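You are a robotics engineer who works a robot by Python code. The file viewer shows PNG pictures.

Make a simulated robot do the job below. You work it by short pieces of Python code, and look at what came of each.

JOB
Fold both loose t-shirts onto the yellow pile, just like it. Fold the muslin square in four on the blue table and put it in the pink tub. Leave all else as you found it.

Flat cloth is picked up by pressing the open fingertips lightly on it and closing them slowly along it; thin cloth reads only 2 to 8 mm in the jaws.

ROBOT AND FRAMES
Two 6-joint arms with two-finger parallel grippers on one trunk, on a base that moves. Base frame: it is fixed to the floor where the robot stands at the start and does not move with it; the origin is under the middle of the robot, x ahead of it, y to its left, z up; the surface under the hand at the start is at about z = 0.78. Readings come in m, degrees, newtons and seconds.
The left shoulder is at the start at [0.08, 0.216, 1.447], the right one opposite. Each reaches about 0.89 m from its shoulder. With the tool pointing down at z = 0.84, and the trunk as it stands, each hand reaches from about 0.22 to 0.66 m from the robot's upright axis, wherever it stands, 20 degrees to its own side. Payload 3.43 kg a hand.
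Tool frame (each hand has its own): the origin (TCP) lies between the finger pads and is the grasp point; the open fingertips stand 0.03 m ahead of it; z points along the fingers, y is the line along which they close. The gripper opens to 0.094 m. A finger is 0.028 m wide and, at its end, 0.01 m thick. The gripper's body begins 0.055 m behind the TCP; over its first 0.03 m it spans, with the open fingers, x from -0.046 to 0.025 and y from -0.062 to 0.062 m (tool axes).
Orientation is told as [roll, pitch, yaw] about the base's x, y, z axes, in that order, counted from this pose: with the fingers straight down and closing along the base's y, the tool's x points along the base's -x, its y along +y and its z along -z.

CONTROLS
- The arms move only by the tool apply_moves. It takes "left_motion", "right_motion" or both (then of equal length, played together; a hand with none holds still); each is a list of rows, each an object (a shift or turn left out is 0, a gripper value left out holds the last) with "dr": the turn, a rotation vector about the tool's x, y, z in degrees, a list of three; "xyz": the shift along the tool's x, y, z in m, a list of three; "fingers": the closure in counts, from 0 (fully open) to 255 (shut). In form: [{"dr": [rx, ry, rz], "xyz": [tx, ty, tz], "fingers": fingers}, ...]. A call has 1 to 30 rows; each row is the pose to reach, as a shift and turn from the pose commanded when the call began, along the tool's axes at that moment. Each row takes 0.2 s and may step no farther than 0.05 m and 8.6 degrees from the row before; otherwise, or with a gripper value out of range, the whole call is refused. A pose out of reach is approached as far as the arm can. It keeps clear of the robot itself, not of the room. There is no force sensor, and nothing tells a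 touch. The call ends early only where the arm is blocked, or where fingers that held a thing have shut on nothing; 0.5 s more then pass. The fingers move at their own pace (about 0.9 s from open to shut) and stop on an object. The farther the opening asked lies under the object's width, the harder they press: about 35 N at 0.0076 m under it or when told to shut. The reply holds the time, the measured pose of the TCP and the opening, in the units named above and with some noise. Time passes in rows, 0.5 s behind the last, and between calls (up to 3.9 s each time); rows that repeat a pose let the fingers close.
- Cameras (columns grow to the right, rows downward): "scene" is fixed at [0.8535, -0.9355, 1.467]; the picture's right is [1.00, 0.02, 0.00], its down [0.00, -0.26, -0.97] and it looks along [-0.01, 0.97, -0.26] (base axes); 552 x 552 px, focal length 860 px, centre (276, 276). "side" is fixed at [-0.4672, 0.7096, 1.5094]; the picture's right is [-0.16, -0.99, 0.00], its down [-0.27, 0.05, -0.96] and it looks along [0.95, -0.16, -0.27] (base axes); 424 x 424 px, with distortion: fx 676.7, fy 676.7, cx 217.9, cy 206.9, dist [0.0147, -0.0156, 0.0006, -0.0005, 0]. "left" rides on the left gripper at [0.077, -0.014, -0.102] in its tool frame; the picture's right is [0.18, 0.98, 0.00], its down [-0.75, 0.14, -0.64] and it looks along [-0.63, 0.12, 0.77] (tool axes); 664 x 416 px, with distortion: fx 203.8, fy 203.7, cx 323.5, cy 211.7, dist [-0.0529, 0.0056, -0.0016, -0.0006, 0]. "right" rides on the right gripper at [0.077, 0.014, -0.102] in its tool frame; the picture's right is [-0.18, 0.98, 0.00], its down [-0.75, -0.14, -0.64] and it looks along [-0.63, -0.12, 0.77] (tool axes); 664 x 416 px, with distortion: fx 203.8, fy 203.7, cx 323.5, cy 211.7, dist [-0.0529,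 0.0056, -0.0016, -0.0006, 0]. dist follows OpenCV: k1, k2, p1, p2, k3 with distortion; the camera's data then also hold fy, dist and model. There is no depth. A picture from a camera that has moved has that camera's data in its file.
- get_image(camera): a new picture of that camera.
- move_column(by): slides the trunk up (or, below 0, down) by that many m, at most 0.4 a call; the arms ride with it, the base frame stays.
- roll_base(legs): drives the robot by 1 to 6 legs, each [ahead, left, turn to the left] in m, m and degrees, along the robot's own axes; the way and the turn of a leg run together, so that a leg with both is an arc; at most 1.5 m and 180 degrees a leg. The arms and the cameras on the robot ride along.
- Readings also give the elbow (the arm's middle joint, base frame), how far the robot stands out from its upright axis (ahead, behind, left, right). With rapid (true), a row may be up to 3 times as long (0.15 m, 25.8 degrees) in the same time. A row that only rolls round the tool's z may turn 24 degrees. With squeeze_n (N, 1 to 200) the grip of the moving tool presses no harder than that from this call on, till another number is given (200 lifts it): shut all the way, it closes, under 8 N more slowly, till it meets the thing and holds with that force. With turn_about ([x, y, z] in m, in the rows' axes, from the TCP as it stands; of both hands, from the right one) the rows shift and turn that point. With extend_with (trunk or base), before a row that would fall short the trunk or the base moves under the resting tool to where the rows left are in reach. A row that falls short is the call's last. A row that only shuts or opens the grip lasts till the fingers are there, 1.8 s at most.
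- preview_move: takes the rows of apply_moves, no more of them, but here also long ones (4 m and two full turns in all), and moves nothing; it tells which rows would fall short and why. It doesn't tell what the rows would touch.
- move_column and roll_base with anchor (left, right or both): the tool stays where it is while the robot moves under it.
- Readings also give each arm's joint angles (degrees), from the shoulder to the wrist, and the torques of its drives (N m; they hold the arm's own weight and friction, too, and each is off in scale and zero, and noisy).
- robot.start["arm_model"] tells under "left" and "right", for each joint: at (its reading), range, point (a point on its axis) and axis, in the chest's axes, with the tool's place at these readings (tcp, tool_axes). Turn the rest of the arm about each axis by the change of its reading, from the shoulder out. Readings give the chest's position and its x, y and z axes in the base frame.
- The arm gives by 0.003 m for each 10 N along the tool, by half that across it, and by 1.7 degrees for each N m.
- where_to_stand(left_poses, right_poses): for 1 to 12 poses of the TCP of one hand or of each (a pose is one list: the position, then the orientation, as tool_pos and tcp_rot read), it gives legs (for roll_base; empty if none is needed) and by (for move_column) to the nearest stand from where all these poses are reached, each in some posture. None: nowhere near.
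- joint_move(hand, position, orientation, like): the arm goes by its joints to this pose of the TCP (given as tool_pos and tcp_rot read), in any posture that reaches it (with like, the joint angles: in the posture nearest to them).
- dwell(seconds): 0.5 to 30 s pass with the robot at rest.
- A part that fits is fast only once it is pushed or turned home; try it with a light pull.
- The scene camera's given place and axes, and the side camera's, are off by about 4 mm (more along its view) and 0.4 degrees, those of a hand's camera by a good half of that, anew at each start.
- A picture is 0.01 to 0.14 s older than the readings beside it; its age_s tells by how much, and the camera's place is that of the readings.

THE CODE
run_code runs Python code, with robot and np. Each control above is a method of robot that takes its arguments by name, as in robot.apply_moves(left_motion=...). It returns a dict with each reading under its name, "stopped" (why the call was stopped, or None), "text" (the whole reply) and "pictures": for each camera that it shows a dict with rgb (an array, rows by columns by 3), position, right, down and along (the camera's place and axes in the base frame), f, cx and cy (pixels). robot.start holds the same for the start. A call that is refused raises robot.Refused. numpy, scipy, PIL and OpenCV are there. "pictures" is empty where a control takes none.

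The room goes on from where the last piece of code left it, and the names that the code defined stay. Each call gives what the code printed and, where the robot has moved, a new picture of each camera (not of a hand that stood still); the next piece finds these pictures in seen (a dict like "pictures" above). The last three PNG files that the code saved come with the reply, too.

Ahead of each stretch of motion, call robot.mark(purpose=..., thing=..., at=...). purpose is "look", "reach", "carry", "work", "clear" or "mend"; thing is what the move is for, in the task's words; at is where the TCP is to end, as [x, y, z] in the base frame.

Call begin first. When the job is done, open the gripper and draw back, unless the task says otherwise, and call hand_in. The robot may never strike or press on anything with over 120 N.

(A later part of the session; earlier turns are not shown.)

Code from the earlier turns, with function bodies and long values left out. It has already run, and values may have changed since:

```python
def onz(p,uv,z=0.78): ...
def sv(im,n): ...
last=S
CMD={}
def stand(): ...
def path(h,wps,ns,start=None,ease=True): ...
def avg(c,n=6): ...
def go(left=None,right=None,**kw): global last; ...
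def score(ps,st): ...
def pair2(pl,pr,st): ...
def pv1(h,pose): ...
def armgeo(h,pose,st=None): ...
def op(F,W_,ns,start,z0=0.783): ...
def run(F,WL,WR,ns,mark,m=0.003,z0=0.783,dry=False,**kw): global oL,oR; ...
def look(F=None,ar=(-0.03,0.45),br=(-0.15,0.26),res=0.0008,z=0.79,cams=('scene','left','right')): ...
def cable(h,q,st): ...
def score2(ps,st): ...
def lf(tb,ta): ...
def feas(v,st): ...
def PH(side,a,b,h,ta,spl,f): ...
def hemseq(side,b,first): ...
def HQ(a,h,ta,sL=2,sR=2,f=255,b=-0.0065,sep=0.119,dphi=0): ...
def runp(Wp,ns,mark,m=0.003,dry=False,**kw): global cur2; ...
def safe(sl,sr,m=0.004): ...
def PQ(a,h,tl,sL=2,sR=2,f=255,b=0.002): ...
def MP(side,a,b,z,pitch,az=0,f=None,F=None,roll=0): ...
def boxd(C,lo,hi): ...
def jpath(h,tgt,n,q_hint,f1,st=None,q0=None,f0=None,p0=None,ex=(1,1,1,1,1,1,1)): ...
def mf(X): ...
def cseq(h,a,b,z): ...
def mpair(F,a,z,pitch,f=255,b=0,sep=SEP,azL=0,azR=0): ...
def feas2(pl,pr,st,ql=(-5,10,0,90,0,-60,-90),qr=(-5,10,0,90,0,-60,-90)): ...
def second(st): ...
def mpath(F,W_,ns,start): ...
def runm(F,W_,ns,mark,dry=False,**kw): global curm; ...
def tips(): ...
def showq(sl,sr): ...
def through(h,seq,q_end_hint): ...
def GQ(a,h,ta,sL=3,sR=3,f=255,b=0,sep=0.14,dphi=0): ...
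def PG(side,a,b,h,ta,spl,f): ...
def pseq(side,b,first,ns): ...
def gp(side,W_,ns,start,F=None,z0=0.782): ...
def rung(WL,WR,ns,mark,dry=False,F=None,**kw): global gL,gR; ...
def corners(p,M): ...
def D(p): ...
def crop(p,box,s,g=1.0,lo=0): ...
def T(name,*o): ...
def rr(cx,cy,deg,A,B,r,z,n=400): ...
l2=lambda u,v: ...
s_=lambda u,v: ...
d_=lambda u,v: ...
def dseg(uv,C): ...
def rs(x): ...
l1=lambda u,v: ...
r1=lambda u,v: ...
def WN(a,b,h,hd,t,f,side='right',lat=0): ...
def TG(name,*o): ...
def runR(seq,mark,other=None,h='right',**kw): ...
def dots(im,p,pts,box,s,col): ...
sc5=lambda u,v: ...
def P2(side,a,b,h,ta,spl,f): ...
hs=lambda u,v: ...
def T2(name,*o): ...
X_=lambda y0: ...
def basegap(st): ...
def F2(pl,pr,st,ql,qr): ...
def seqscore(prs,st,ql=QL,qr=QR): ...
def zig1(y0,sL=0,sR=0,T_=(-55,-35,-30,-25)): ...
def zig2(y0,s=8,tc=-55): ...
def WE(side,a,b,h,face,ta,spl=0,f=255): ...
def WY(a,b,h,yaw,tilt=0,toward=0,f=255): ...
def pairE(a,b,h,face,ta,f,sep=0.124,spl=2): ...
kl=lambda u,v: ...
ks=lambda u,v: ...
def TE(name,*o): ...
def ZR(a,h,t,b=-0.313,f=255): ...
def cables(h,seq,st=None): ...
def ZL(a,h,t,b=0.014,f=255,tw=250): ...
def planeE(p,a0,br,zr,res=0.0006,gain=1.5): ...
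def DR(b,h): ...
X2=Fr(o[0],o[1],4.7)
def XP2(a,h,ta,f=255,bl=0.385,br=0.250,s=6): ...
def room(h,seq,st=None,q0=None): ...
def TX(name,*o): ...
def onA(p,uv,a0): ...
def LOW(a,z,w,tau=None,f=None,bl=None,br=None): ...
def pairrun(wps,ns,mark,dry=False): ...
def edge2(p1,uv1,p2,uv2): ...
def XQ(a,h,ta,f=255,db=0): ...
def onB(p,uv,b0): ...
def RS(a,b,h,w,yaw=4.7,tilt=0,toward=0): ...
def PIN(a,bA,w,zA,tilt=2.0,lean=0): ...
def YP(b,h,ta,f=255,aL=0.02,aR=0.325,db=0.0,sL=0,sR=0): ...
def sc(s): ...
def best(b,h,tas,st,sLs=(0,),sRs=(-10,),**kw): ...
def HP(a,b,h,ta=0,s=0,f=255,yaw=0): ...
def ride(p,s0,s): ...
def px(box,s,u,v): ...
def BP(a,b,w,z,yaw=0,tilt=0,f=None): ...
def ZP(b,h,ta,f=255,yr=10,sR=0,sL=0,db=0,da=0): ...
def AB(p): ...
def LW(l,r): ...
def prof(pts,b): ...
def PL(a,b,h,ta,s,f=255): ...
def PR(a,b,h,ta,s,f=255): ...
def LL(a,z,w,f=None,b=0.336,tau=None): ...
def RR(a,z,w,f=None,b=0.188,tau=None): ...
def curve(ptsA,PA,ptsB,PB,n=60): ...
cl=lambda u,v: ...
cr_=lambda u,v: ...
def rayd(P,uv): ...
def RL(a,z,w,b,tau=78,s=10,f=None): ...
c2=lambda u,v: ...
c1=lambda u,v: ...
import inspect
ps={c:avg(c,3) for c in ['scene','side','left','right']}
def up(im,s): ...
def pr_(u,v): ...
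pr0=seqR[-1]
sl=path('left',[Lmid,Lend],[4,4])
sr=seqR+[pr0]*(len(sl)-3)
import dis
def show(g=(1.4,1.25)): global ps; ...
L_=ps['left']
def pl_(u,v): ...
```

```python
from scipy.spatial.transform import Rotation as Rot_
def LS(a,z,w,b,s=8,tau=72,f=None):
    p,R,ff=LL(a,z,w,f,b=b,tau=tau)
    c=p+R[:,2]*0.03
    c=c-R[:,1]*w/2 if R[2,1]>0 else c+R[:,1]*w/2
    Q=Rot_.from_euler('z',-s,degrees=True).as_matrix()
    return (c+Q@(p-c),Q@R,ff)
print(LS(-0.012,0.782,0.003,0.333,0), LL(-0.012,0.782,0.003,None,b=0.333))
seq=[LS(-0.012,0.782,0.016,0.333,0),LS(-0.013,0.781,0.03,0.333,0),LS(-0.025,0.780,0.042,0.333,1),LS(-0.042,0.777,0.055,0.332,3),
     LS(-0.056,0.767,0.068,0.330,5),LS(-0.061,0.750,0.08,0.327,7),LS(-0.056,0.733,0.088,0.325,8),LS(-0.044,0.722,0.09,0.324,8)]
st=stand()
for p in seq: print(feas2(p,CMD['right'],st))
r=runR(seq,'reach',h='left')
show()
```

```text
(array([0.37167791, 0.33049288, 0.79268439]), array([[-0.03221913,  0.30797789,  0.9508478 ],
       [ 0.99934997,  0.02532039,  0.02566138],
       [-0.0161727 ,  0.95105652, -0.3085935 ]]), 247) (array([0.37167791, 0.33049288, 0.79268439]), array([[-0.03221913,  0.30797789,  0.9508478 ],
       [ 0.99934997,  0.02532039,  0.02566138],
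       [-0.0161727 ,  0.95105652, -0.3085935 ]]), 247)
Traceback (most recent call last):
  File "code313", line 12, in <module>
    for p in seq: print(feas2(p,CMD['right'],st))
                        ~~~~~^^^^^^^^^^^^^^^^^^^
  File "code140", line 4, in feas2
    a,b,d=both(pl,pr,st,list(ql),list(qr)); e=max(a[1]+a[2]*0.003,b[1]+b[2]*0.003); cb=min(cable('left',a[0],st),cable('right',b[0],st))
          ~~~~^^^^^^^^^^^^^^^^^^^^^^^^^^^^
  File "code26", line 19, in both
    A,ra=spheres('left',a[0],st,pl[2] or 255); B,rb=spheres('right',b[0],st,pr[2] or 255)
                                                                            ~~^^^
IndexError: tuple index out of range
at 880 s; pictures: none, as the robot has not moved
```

```python
for p in seq: print(feas2(p,pr0,st))
r=runR(seq,'reach',h='left')
show()
```

```text
ok  19/ 59/ 86
ok  19/ 59/ 86
ok  21/ 59/ 86
ok  26/ 59/ 85
ok  28/ 59/ 78
ok  26/ 59/ 78
ok  24/ 59/ 83
ok  20/ 59/ 86
left n 8 step 0.016 2.0 elbow z 0.91 qmin [  -3.    0.    0.   79.   48.  -35. -163.] qmax [   1.    5.    0.   90.   67.  -25. -140.] ok []
clearance 0.019 at 0 end 0.021
room 0.078
0.091 0.0068 None
0.091 0.0068 None
at 887 s; pictures: scene, left, side, a_left.png, a_right.png, a_scene.png
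```

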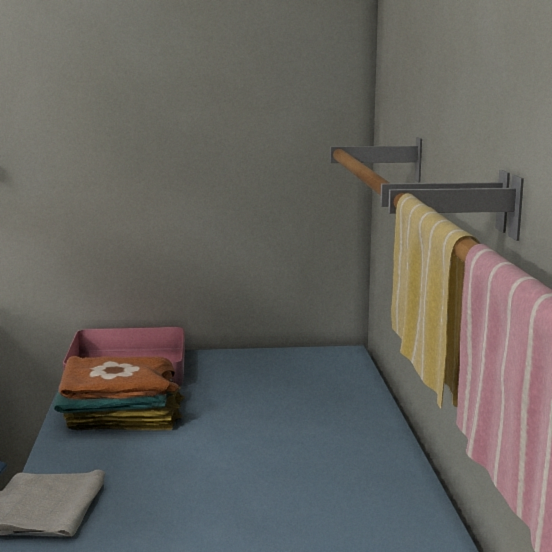

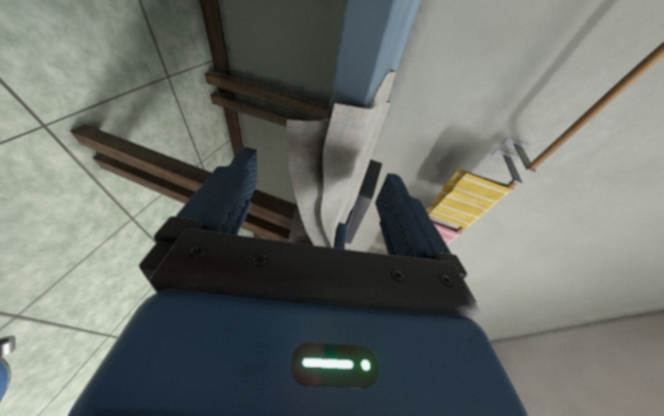

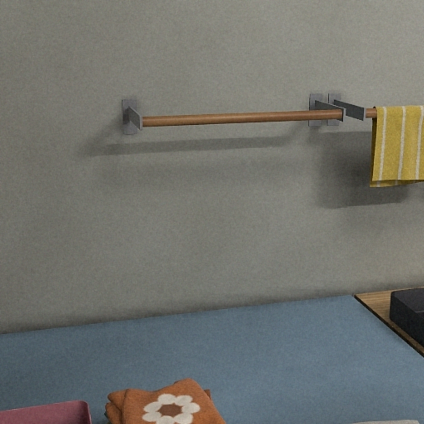

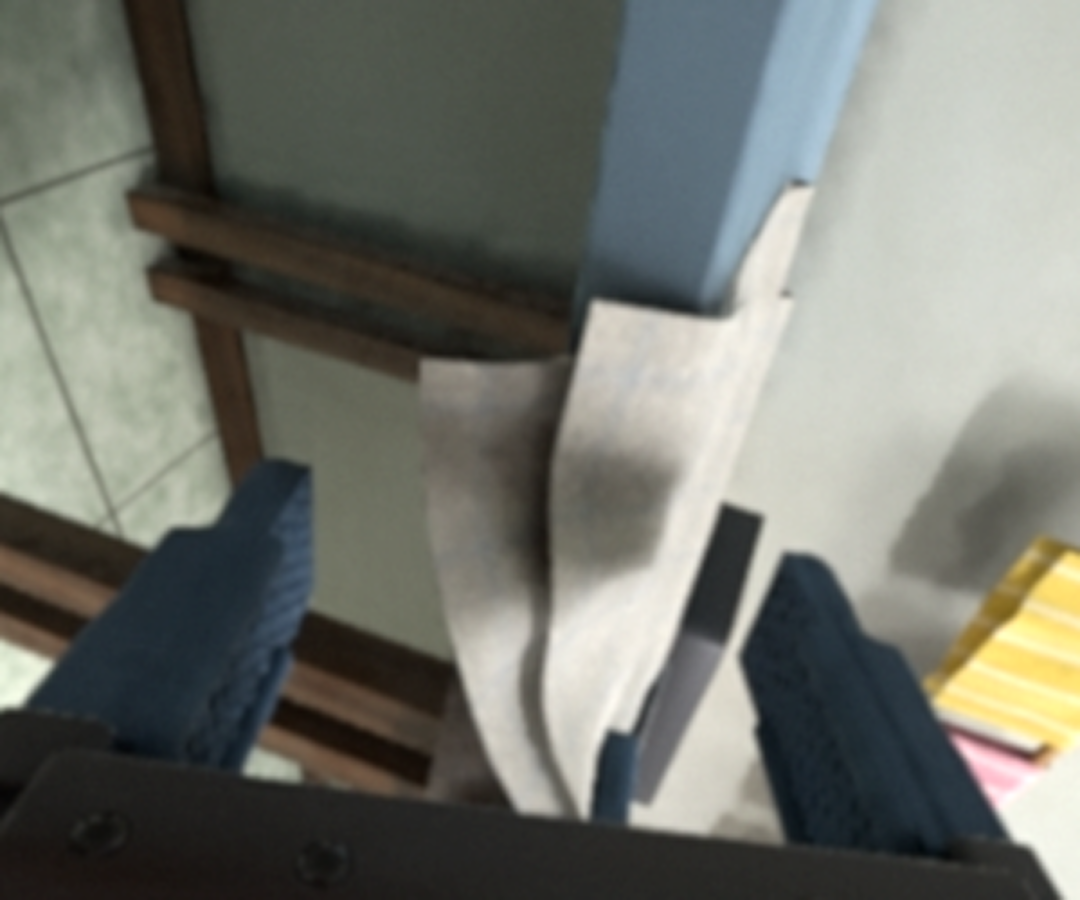

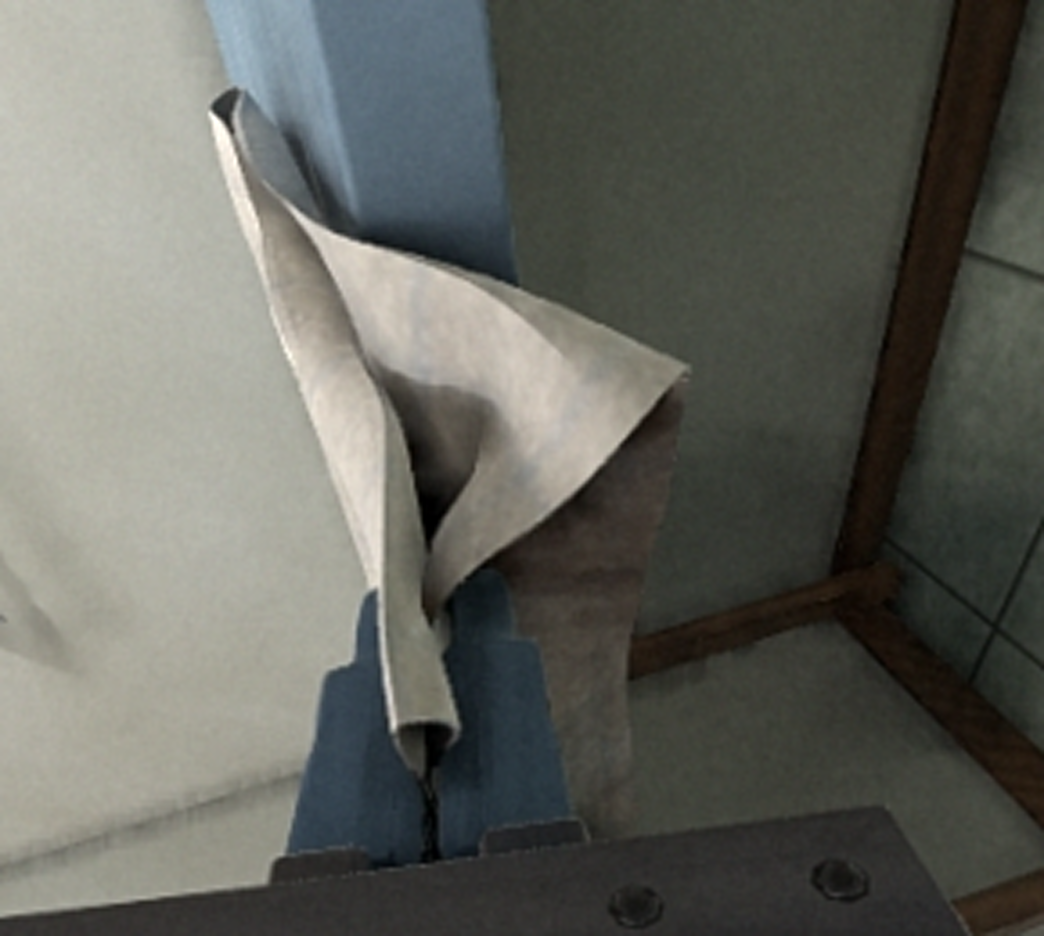

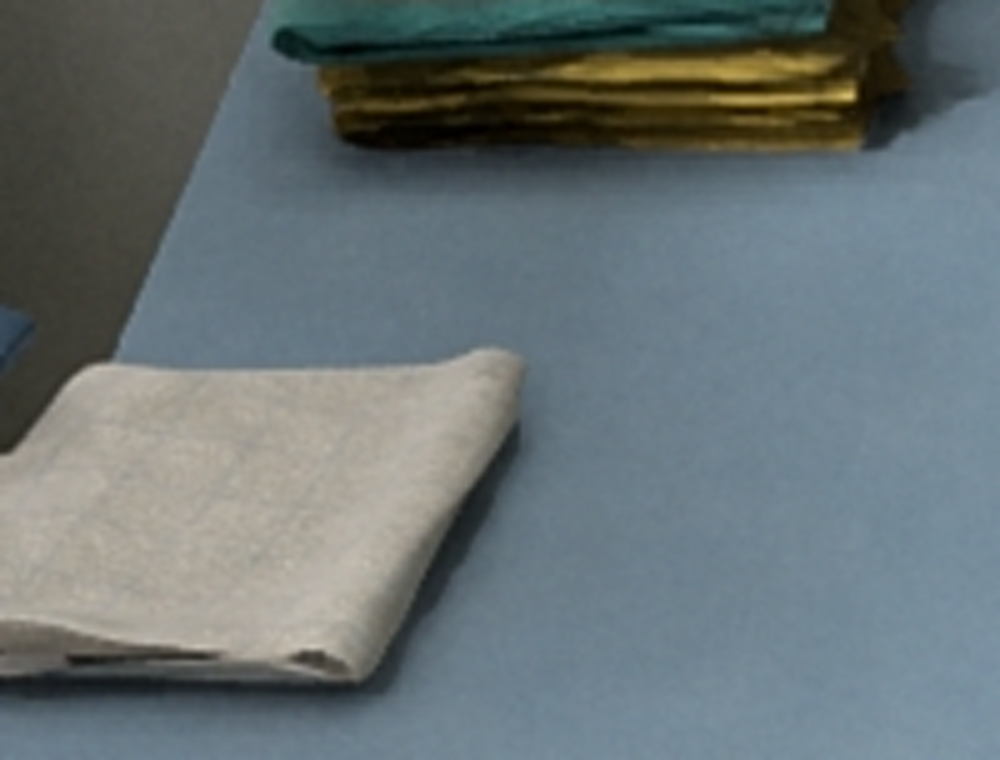

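```python
L2_=ps['left']
TX('L1 corner',(L_,pl_(345,533)),(L2_,pl_(420,362)))
TX('inner far',(L_,pl_(705,283)),(L2_,pl_(803,183)))
TX('outer far',(L_,pl_(702,390)),(L2_,pl_(792,295)))
print('top corner',[np.round(onA(L2_,pl_(595,300),a0),4) for a0 in (-0.005,-0.01,-0.016,-0.022,-0.028)])
print('top side at edge',[np.round(onA(L2_,pl_(728,318),a0),4) for a0 in (-0.002,-0.006,-0.01)])
print('L1 side',[np.round(onA(L2_,pl_(570,356),a0),4) for a0 in (-0.004,-0.008,-0.012)])
print('L1 end',[np.round(onA(L2_,pl_(u,v),-0.012),4) for u,v in [(428,510),(455,660),(510,805)]])
print('top end',[np.round(onA(L2_,pl_(u,v),-0.022),4) for u,v in [(555,450),(548,600),(543,700),(580,810)]])
print('table edge upper', [np.round(onA(L2_,pl_(712,250),a0),4) for a0 in (0,-0.004)], 'lower', [np.round(onA(L2_,pl_(585,250),a0),4) for a0 in (0,-0.004)])
```

```text
L1 corner [[-0.1036  0.3962]] 0.7798 [0.0097, 0.0097]
inner far [[0.1181 0.3668]] 0.7836 [0.0003, 0.0003]
outer far [[0.1346 0.3306]] 0.7917 [0.0002, 0.0002]
top corner [array([-0.005 ,  0.3666,  0.7573]), array([-0.01  ,  0.3686,  0.7586]), array([-0.016 ,  0.3711,  0.76  ]), array([-0.022 ,  0.3735,  0.7615]), array([-0.028 ,  0.376 ,  0.7629])]
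top side at edge [array([-0.002 ,  0.3692,  0.782 ]), array([-0.006 ,  0.3707,  0.7822]), array([-0.01  ,  0.3722,  0.7825])]
L1 side [array([-0.004 ,  0.3542,  0.754 ]), array([-0.008 ,  0.3562,  0.755 ]), array([-0.012 ,  0.3582,  0.7561])]
L1 end [array([-0.012 ,  0.3109,  0.7269]), array([-0.012 ,  0.2605,  0.736 ]), array([-0.012 ,  0.1939,  0.76  ])]
top end [array([-0.022 ,  0.3441,  0.7587]), array([-0.022 ,  0.3055,  0.7627]), array([-0.022 ,  0.2698,  0.7663]), array([-0.022 ,  0.2242,  0.785 ])]
table edge upper [array([-0.    ,  0.3787,  0.7756]), array([-0.004,  0.38 ,  0.776])] lower [array([0.    , 0.3728, 0.7526]), array([-0.004 ,  0.3742,  0.7536])]
at 887 s; pictures: none, as the robot has not moved
```

```python
S_=ps['scene']
def psn(u,v): 
    q=px((0,400),5,u,v); return (q[0]+3,q[1]-3.9)
for nm,(u,v) in dict(edge=(110,363),mid=(300,369),far=(490,349),near=(360,682)).items():
    print(nm,[np.round(AB(onz(S_,psn(u,v),z)[0]),3) for z in (0.783,0.79,0.797)])
print('prev side',[np.round(AB(onz(L_,pl_(u,v),0.783)[0]),3) for u,v in [(548,520),(556,450),(580,405),(620,350),(698,283)]])
print('L1 corner now',[np.round(onA(L2_,pl_(420,362),a0),4) for a0 in (0,-0.005,-0.01,-0.016,-0.022,-0.028)])
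print(L_['position'],L2_['position'])
print(X2.__dict__)
```

```text
edge [array([0.001, 0.38 , 0.783]), array([0.004, 0.366, 0.79 ]), array([0.008, 0.352, 0.797])]
mid [array([0.066, 0.371, 0.783]), array([0.068, 0.357, 0.79 ]), array([0.071, 0.344, 0.797])]
far [array([0.128, 0.381, 0.783]), array([0.13 , 0.367, 0.79 ]), array([0.132, 0.354, 0.797])]
near [array([0.117, 0.173, 0.783]), array([0.119, 0.161, 0.79 ]), array([0.121, 0.15 , 0.797])]
prev side [array([-0.025,  0.352,  0.783]), array([-0.029,  0.367,  0.783]), array([-0.018,  0.371,  0.783]), array([0.006, 0.374, 0.783]), array([0.105, 0.369, 0.783])]
L1 corner now [array([-0.    ,  0.3408,  0.7187]), array([-0.005 ,  0.3437,  0.7212]), array([-0.01  ,  0.3465,  0.7237]), array([-0.016 ,  0.35  ,  0.7267]), array([-0.022 ,  0.3534,  0.7297]), array([-0.028 ,  0.3568,  0.7328])]
[0.2667 0.4059 0.8097] [0.2601 0.4105 0.7913]
{'o': array([4.38986550e-01, 3.27754035e-04]), 'deg': 4.7, 'a': array([0.99663739, 0.08193851]), 'b': array([-0.08193851,  0.99663739])}
at 887 s; pictures: none, as the robot has not moved
```

```python
seq=[LS(-0.040,0.734,0.085,0.328,7,74),LS(-0.032,0.746,0.075,0.332,5,76),LS(-0.020,0.754,0.065,0.335,4,78),LS(-0.010,0.760,0.06,0.335,4,78),LS(-0.004,0.764,0.06,0.335,4,78),LS(0.000,0.765,0.06,0.335,4,78)]
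for p in seq: print(feas2(p,pr0,st))
tq0=np.array(last['left_joint torques'])
r=runR(seq,'work',h='left')
print(np.round(np.array(last['left_tool_pos'])-CMD['left'][0],4), last['left_joint torques'], last['left_joint angles'])
show()
```

```text
ok  23/ 59/ 86
ok  24/ 59/ 86
ok  25/ 59/ 86
ok  25/ 59/ 84
ok  26/ 59/ 79
ok  27/ 59/ 76
left n 6 step 0.010 2.8 elbow z 0.91 qmin [  -1.    4.    0.   75.   69.  -31. -171.] qmax [   0.    8.    0.   80.   77.  -26. -165.] ok []
clearance 0.024 at 0 end 0.028
room 0.076
0.0597 0.0068 None
[-0.0026 -0.0006  0.0001] [-0.11, 14.44, -0.04, 7.14, 0.75, 0.34, -0.08] [-1.6, 7.4, 0.0, 76.4, 74.1, -25.5, -167.7]
0.0597 0.0068 None
at 888 s; pictures: scene, left, side, a_left.png, a_right.png, a_scene.png
```

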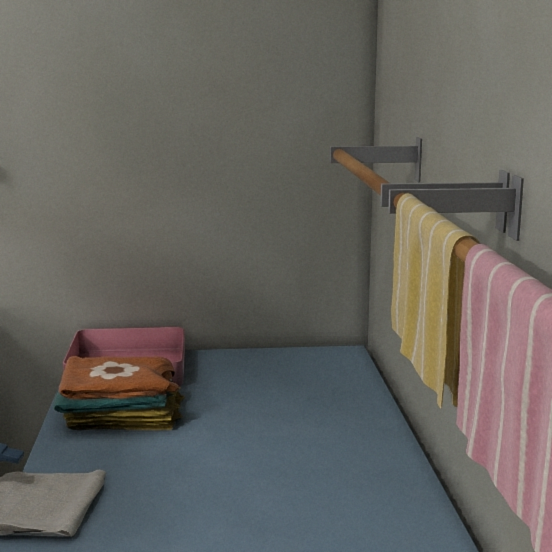

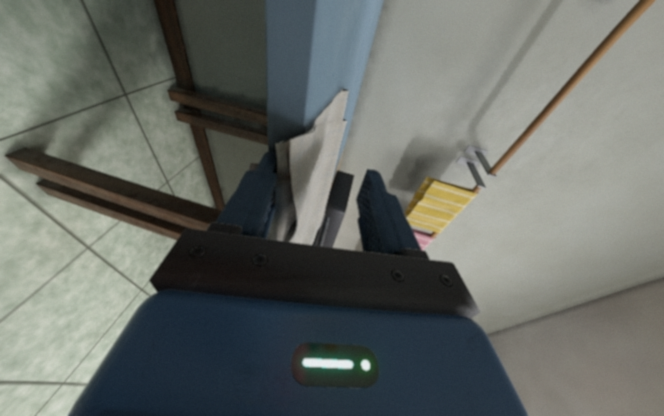

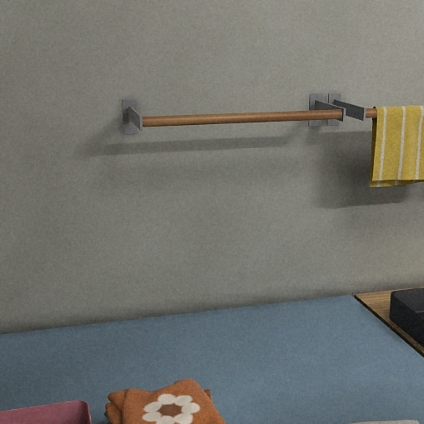

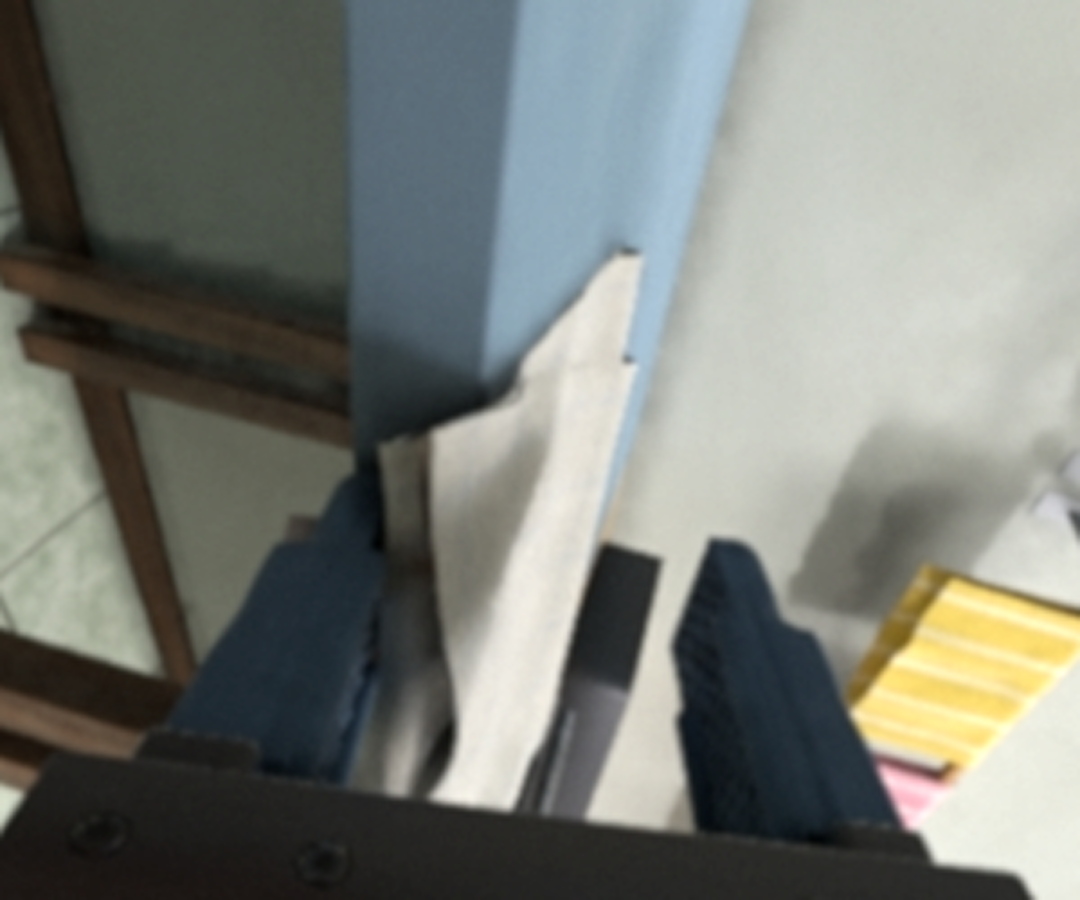

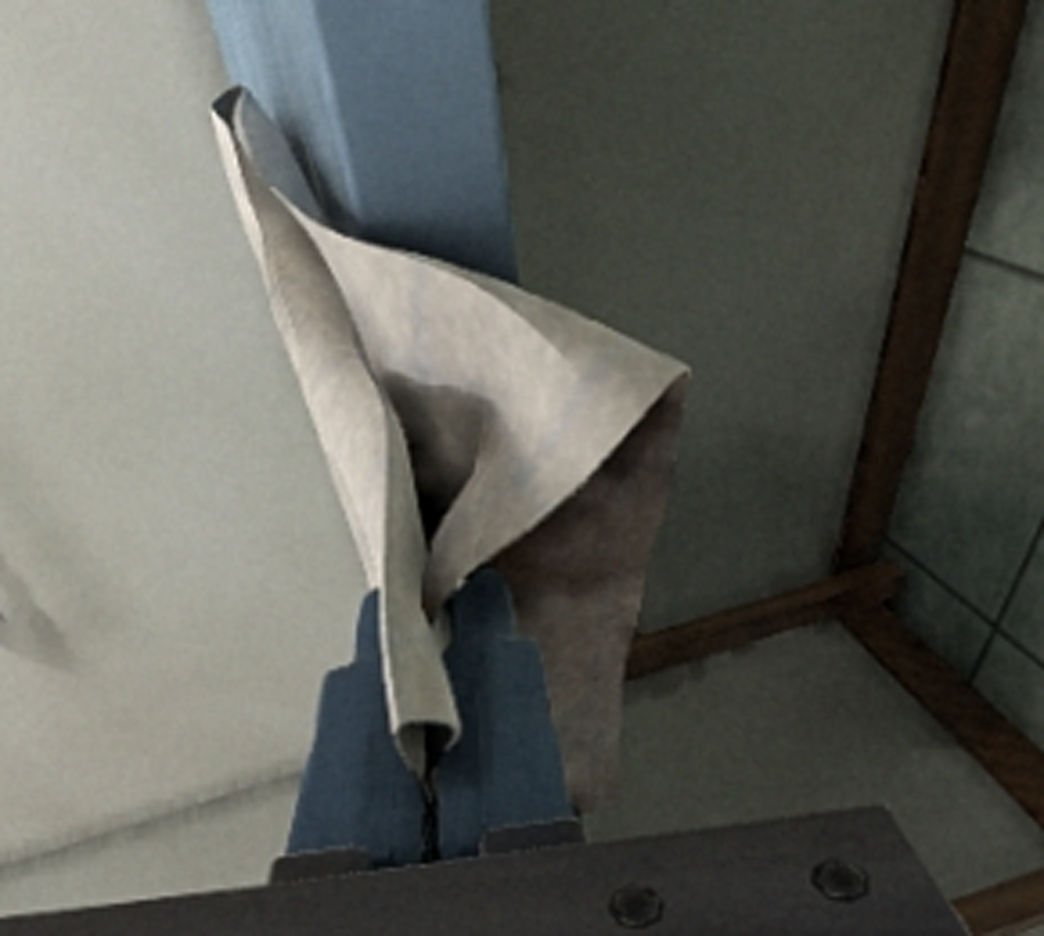

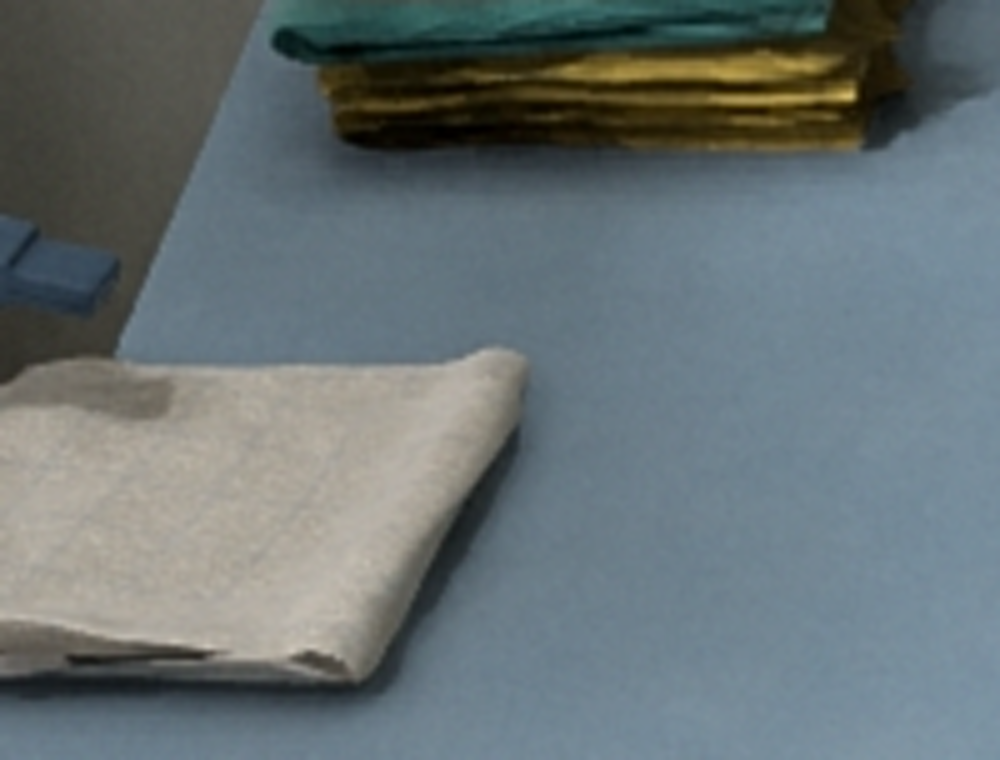

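```python
pl0=seq[-1]
pr1=RL(-0.012,0.786,0.004,0.220,s=17,f=255)
sr=path('right',[pr1],[5])
for p in sr: print(feas2(pl0,p,st))
r=runR(sr,'work')
show()
```

```text
ok  34/ 61/ 76
ok  42/ 63/ 76
ok  49/ 65/ 76
ok  56/ 68/ 76
ok  64/ 70/ 76
right n 5 step 0.006 1.4 elbow z 0.92 qmin [-39.   7.   0.  67. -84. -46.   2.] qmax [-35.  13.   0.  75. -81. -37.   6.] ok []
clearance 0.035 at 0 end 0.064
room 0.087
0.0597 0.0068 None
0.0597 0.0068 None
at 890 s; pictures: scene, right, side, a_left.png, a_right.png, a_scene.png
```

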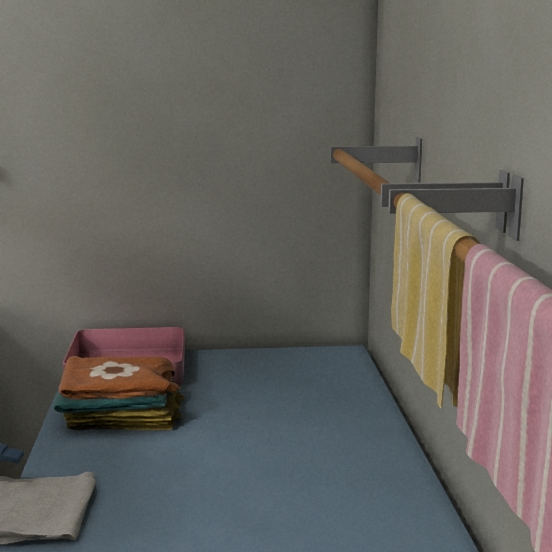

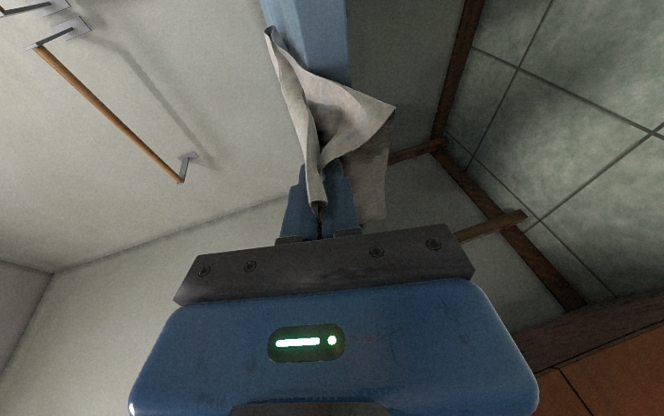

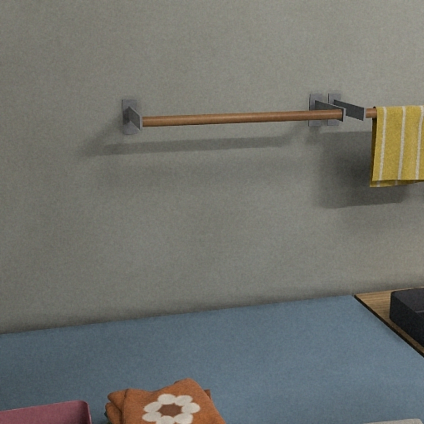

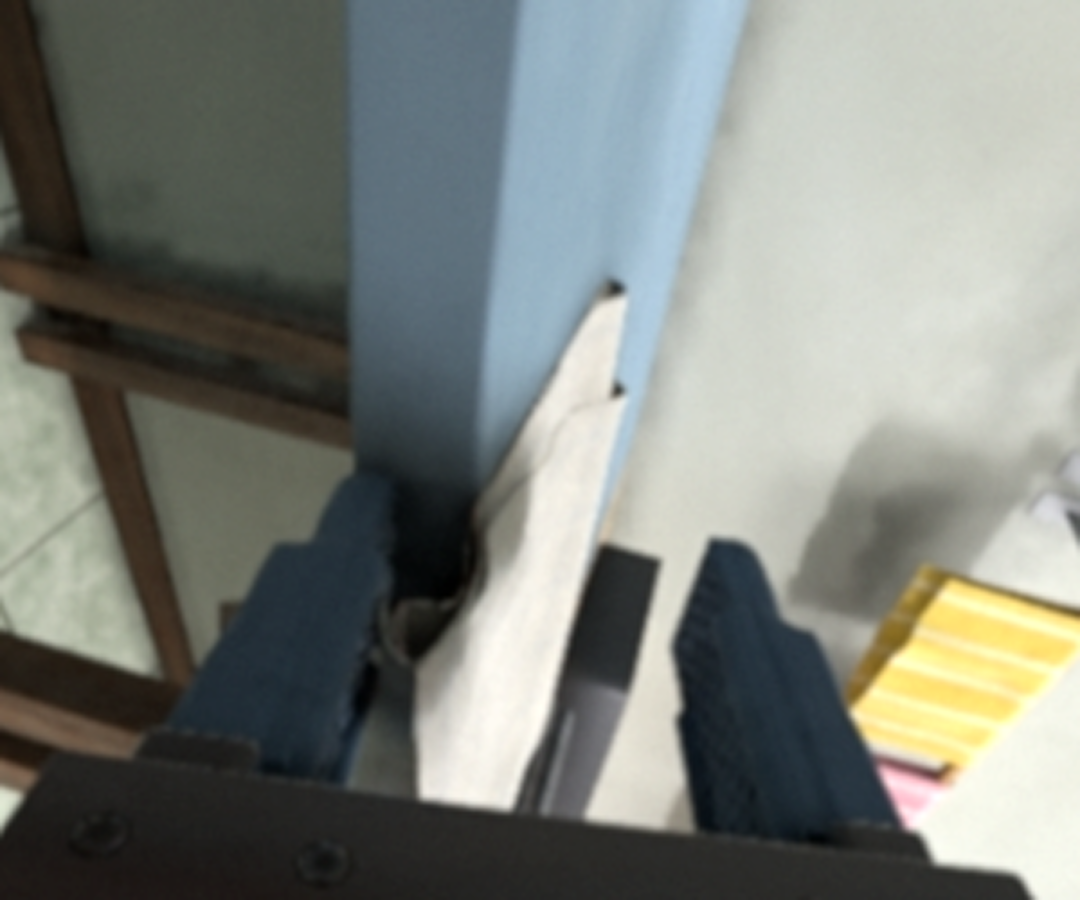

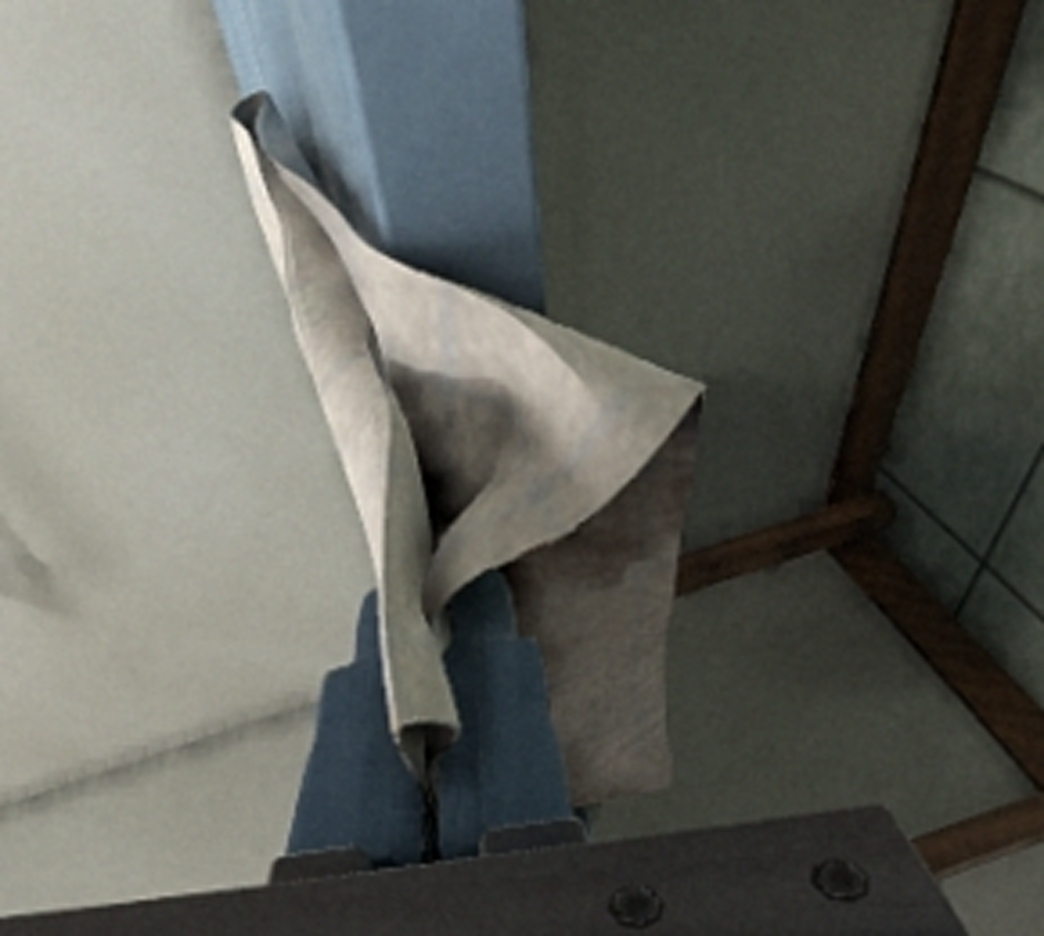

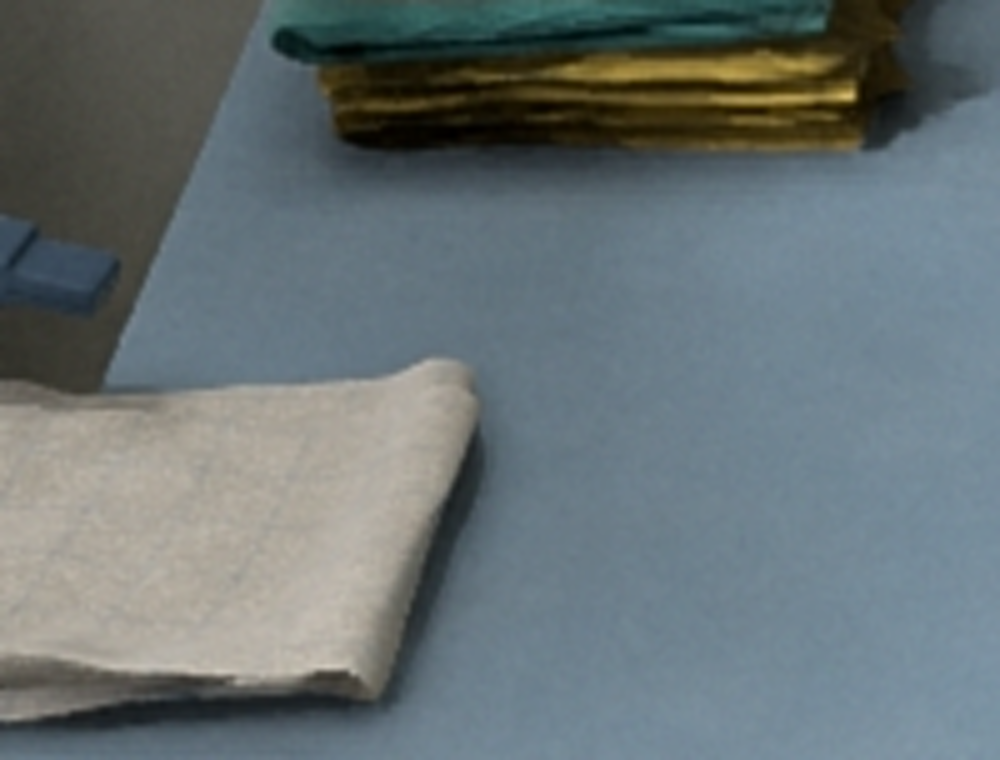

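```python
L_=ps['left'];R_=ps['right'];S_=ps['scene']
def pr_(u,v): return px((200,0),3.6,u,v)
TX('L1 corner',(L_,pl_(222,605)),(R_,pr_(672,788)))
print('L1 side',[np.round(onA(R_,pr_(580,806),a0),4) for a0 in (-0.002,-0.005,-0.01)])
print('L1 end',[np.round(onA(R_,pr_(u,v),-0.008),4) for u,v in [(667,660),(680,550),(700,420)]])
print('loop12',[np.round(onA(R_,pr_(705,387),a0),4) for a0 in (-0.01,-0.02,-0.03)])
print('L4 corner',[np.round(onz(L_,pl_(416,665),z)[0],4) for z in (0.775,0.778,0.782)],[np.round(onA(L_,pl_(416,665),a0),4) for a0 in (-0.03,-0.04,-0.05)])
print('L2 curl',[np.round(onA(L_,pl_(390,603),a0),4) for a0 in (-0.015,-0.025,-0.035)])
print('side at edge',[np.round(onA(L_,pl_(476,510),a0),4) for a0 in (0,-0.005)],[np.round(onA(L_,pl_(470,570),a0),4) for a0 in (-0.005,-0.01,-0.02)])
for nm,(u,v) in dict(edge=(105,387),mid=(300,384),far=(440,359),far2=(476,395),near=(378,700)).items():
    print(nm,[np.round(AB(onz(S_,psn(u,v),z)[0]),3) for z in (0.783,0.79,0.797)])
sv(crop(ps['left'],(210,130,340,250),8,1.9),'a_left.png')
```

```text
L1 corner [[-0.0127  0.3159]] 0.7286 [0.002, 0.002]
L1 side [array([-0.002 ,  0.3258,  0.7576]), array([-0.005 ,  0.3202,  0.7586]), array([-0.01  ,  0.3108,  0.7602])]
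L1 end [array([-0.008 ,  0.2555,  0.7347]), array([-0.008 ,  0.22  ,  0.7343]), array([-0.008 ,  0.1903,  0.7329])]
loop12 [array([-0.01  ,  0.1827,  0.7337]), array([-0.02  ,  0.1758,  0.7394]), array([-0.03  ,  0.1689,  0.7451])]
L4 corner [array([0.3873, 0.3242, 0.775 ]), array([0.3779, 0.3328, 0.778 ]), array([0.3653, 0.3442, 0.782 ])] [array([-0.03  ,  0.3324,  0.7767]), array([-0.04  ,  0.3431,  0.7802]), array([-0.05  ,  0.3538,  0.7836])]
L2 curl [array([-0.015 ,  0.3312,  0.7657]), array([-0.025 ,  0.3405,  0.7697]), array([-0.035 ,  0.3498,  0.7737])]
side at edge [array([-0.    ,  0.3472,  0.777 ]), array([-0.005 ,  0.3506,  0.7783])] [array([-0.005 ,  0.3366,  0.7784]), array([-0.01  ,  0.3406,  0.7797]), array([-0.02  ,  0.3486,  0.7822])]
edge [array([0.003, 0.362, 0.783]), array([0.006, 0.349, 0.79 ]), array([0.01 , 0.335, 0.797])]
mid [array([0.068, 0.36 , 0.783]), array([0.07 , 0.347, 0.79 ]), array([0.073, 0.333, 0.797])]
far [array([0.112, 0.375, 0.783]), array([0.114, 0.361, 0.79 ]), array([0.116, 0.348, 0.797])]
far2 [array([0.127, 0.348, 0.783]), array([0.129, 0.335, 0.79 ]), array([0.132, 0.322, 0.797])]
near [array([0.124, 0.163, 0.783]), array([0.126, 0.151, 0.79 ]), array([0.128, 0.14 , 0.797])]
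at 890 s; pictures: a_left.png
```

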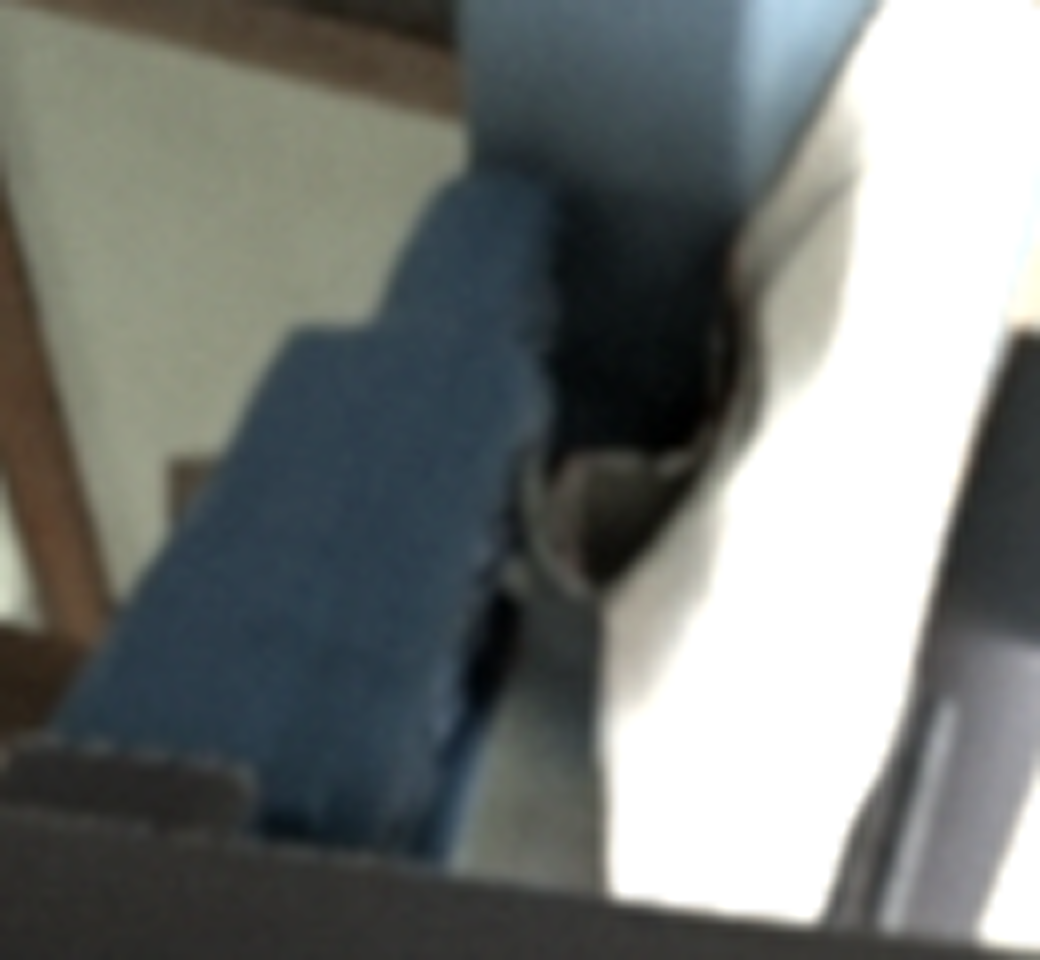

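```python
seq=[LS(-0.008,0.759,0.06,0.333,3,77),LS(-0.011,0.756,0.06,0.320,0,76),LS(-0.009,0.757,0.06,0.307,-2,75),LS(-0.004,0.761,0.06,0.304,-3,75),LS(0.000,0.763,0.06,0.304,-3,75),
     LS(0.000,0.763,0.06,0.308,-3,75),LS(0.000,0.763,0.06,0.316,-3,75),LS(0.000,0.763,0.06,0.324,-3,75),LS(0.000,0.763,0.06,0.331,-3,75)]
for p in seq: print(feas2(p,pr1,st))
r=runR(seq,'mend',h='left')
print(np.round(np.array(last['left_tool_pos'])-CMD['left'][0],4), last['left_joint torques'], last['left_joint angles'])
show()
```

```text
ok  59/ 70/ 82
ok  41/ 70/ 84
ok  25/ 70/ 82
ok  21/ 70/ 78
ok  21/ 70/ 75
ok  25/ 70/ 75
ok  33/ 70/ 75
ok  41/ 70/ 75
ok  48/ 70/ 75
left n 9 step 0.015 3.2 elbow z 0.91 qmin [ -10.    5.    0.   76.   43.  -24. -167.] qmax [  -2.    7.    0.   80.   73.  -15. -133.] ok []
clearance 0.022 at 3 end 0.048
room 0.076
0.0599 0.0068 None
[-0.0022 -0.0011  0.0001] [1.2, 12.65, -0.06, 7.19, 0.31, 0.77, -0.04] [-5.9, 6.1, 0.0, 79.6, 51.1, -17.5, -142.9]
0.0599 0.0068 None
at 893 s; pictures: scene, left, side, a_left.png, a_right.png, a_scene.png
```

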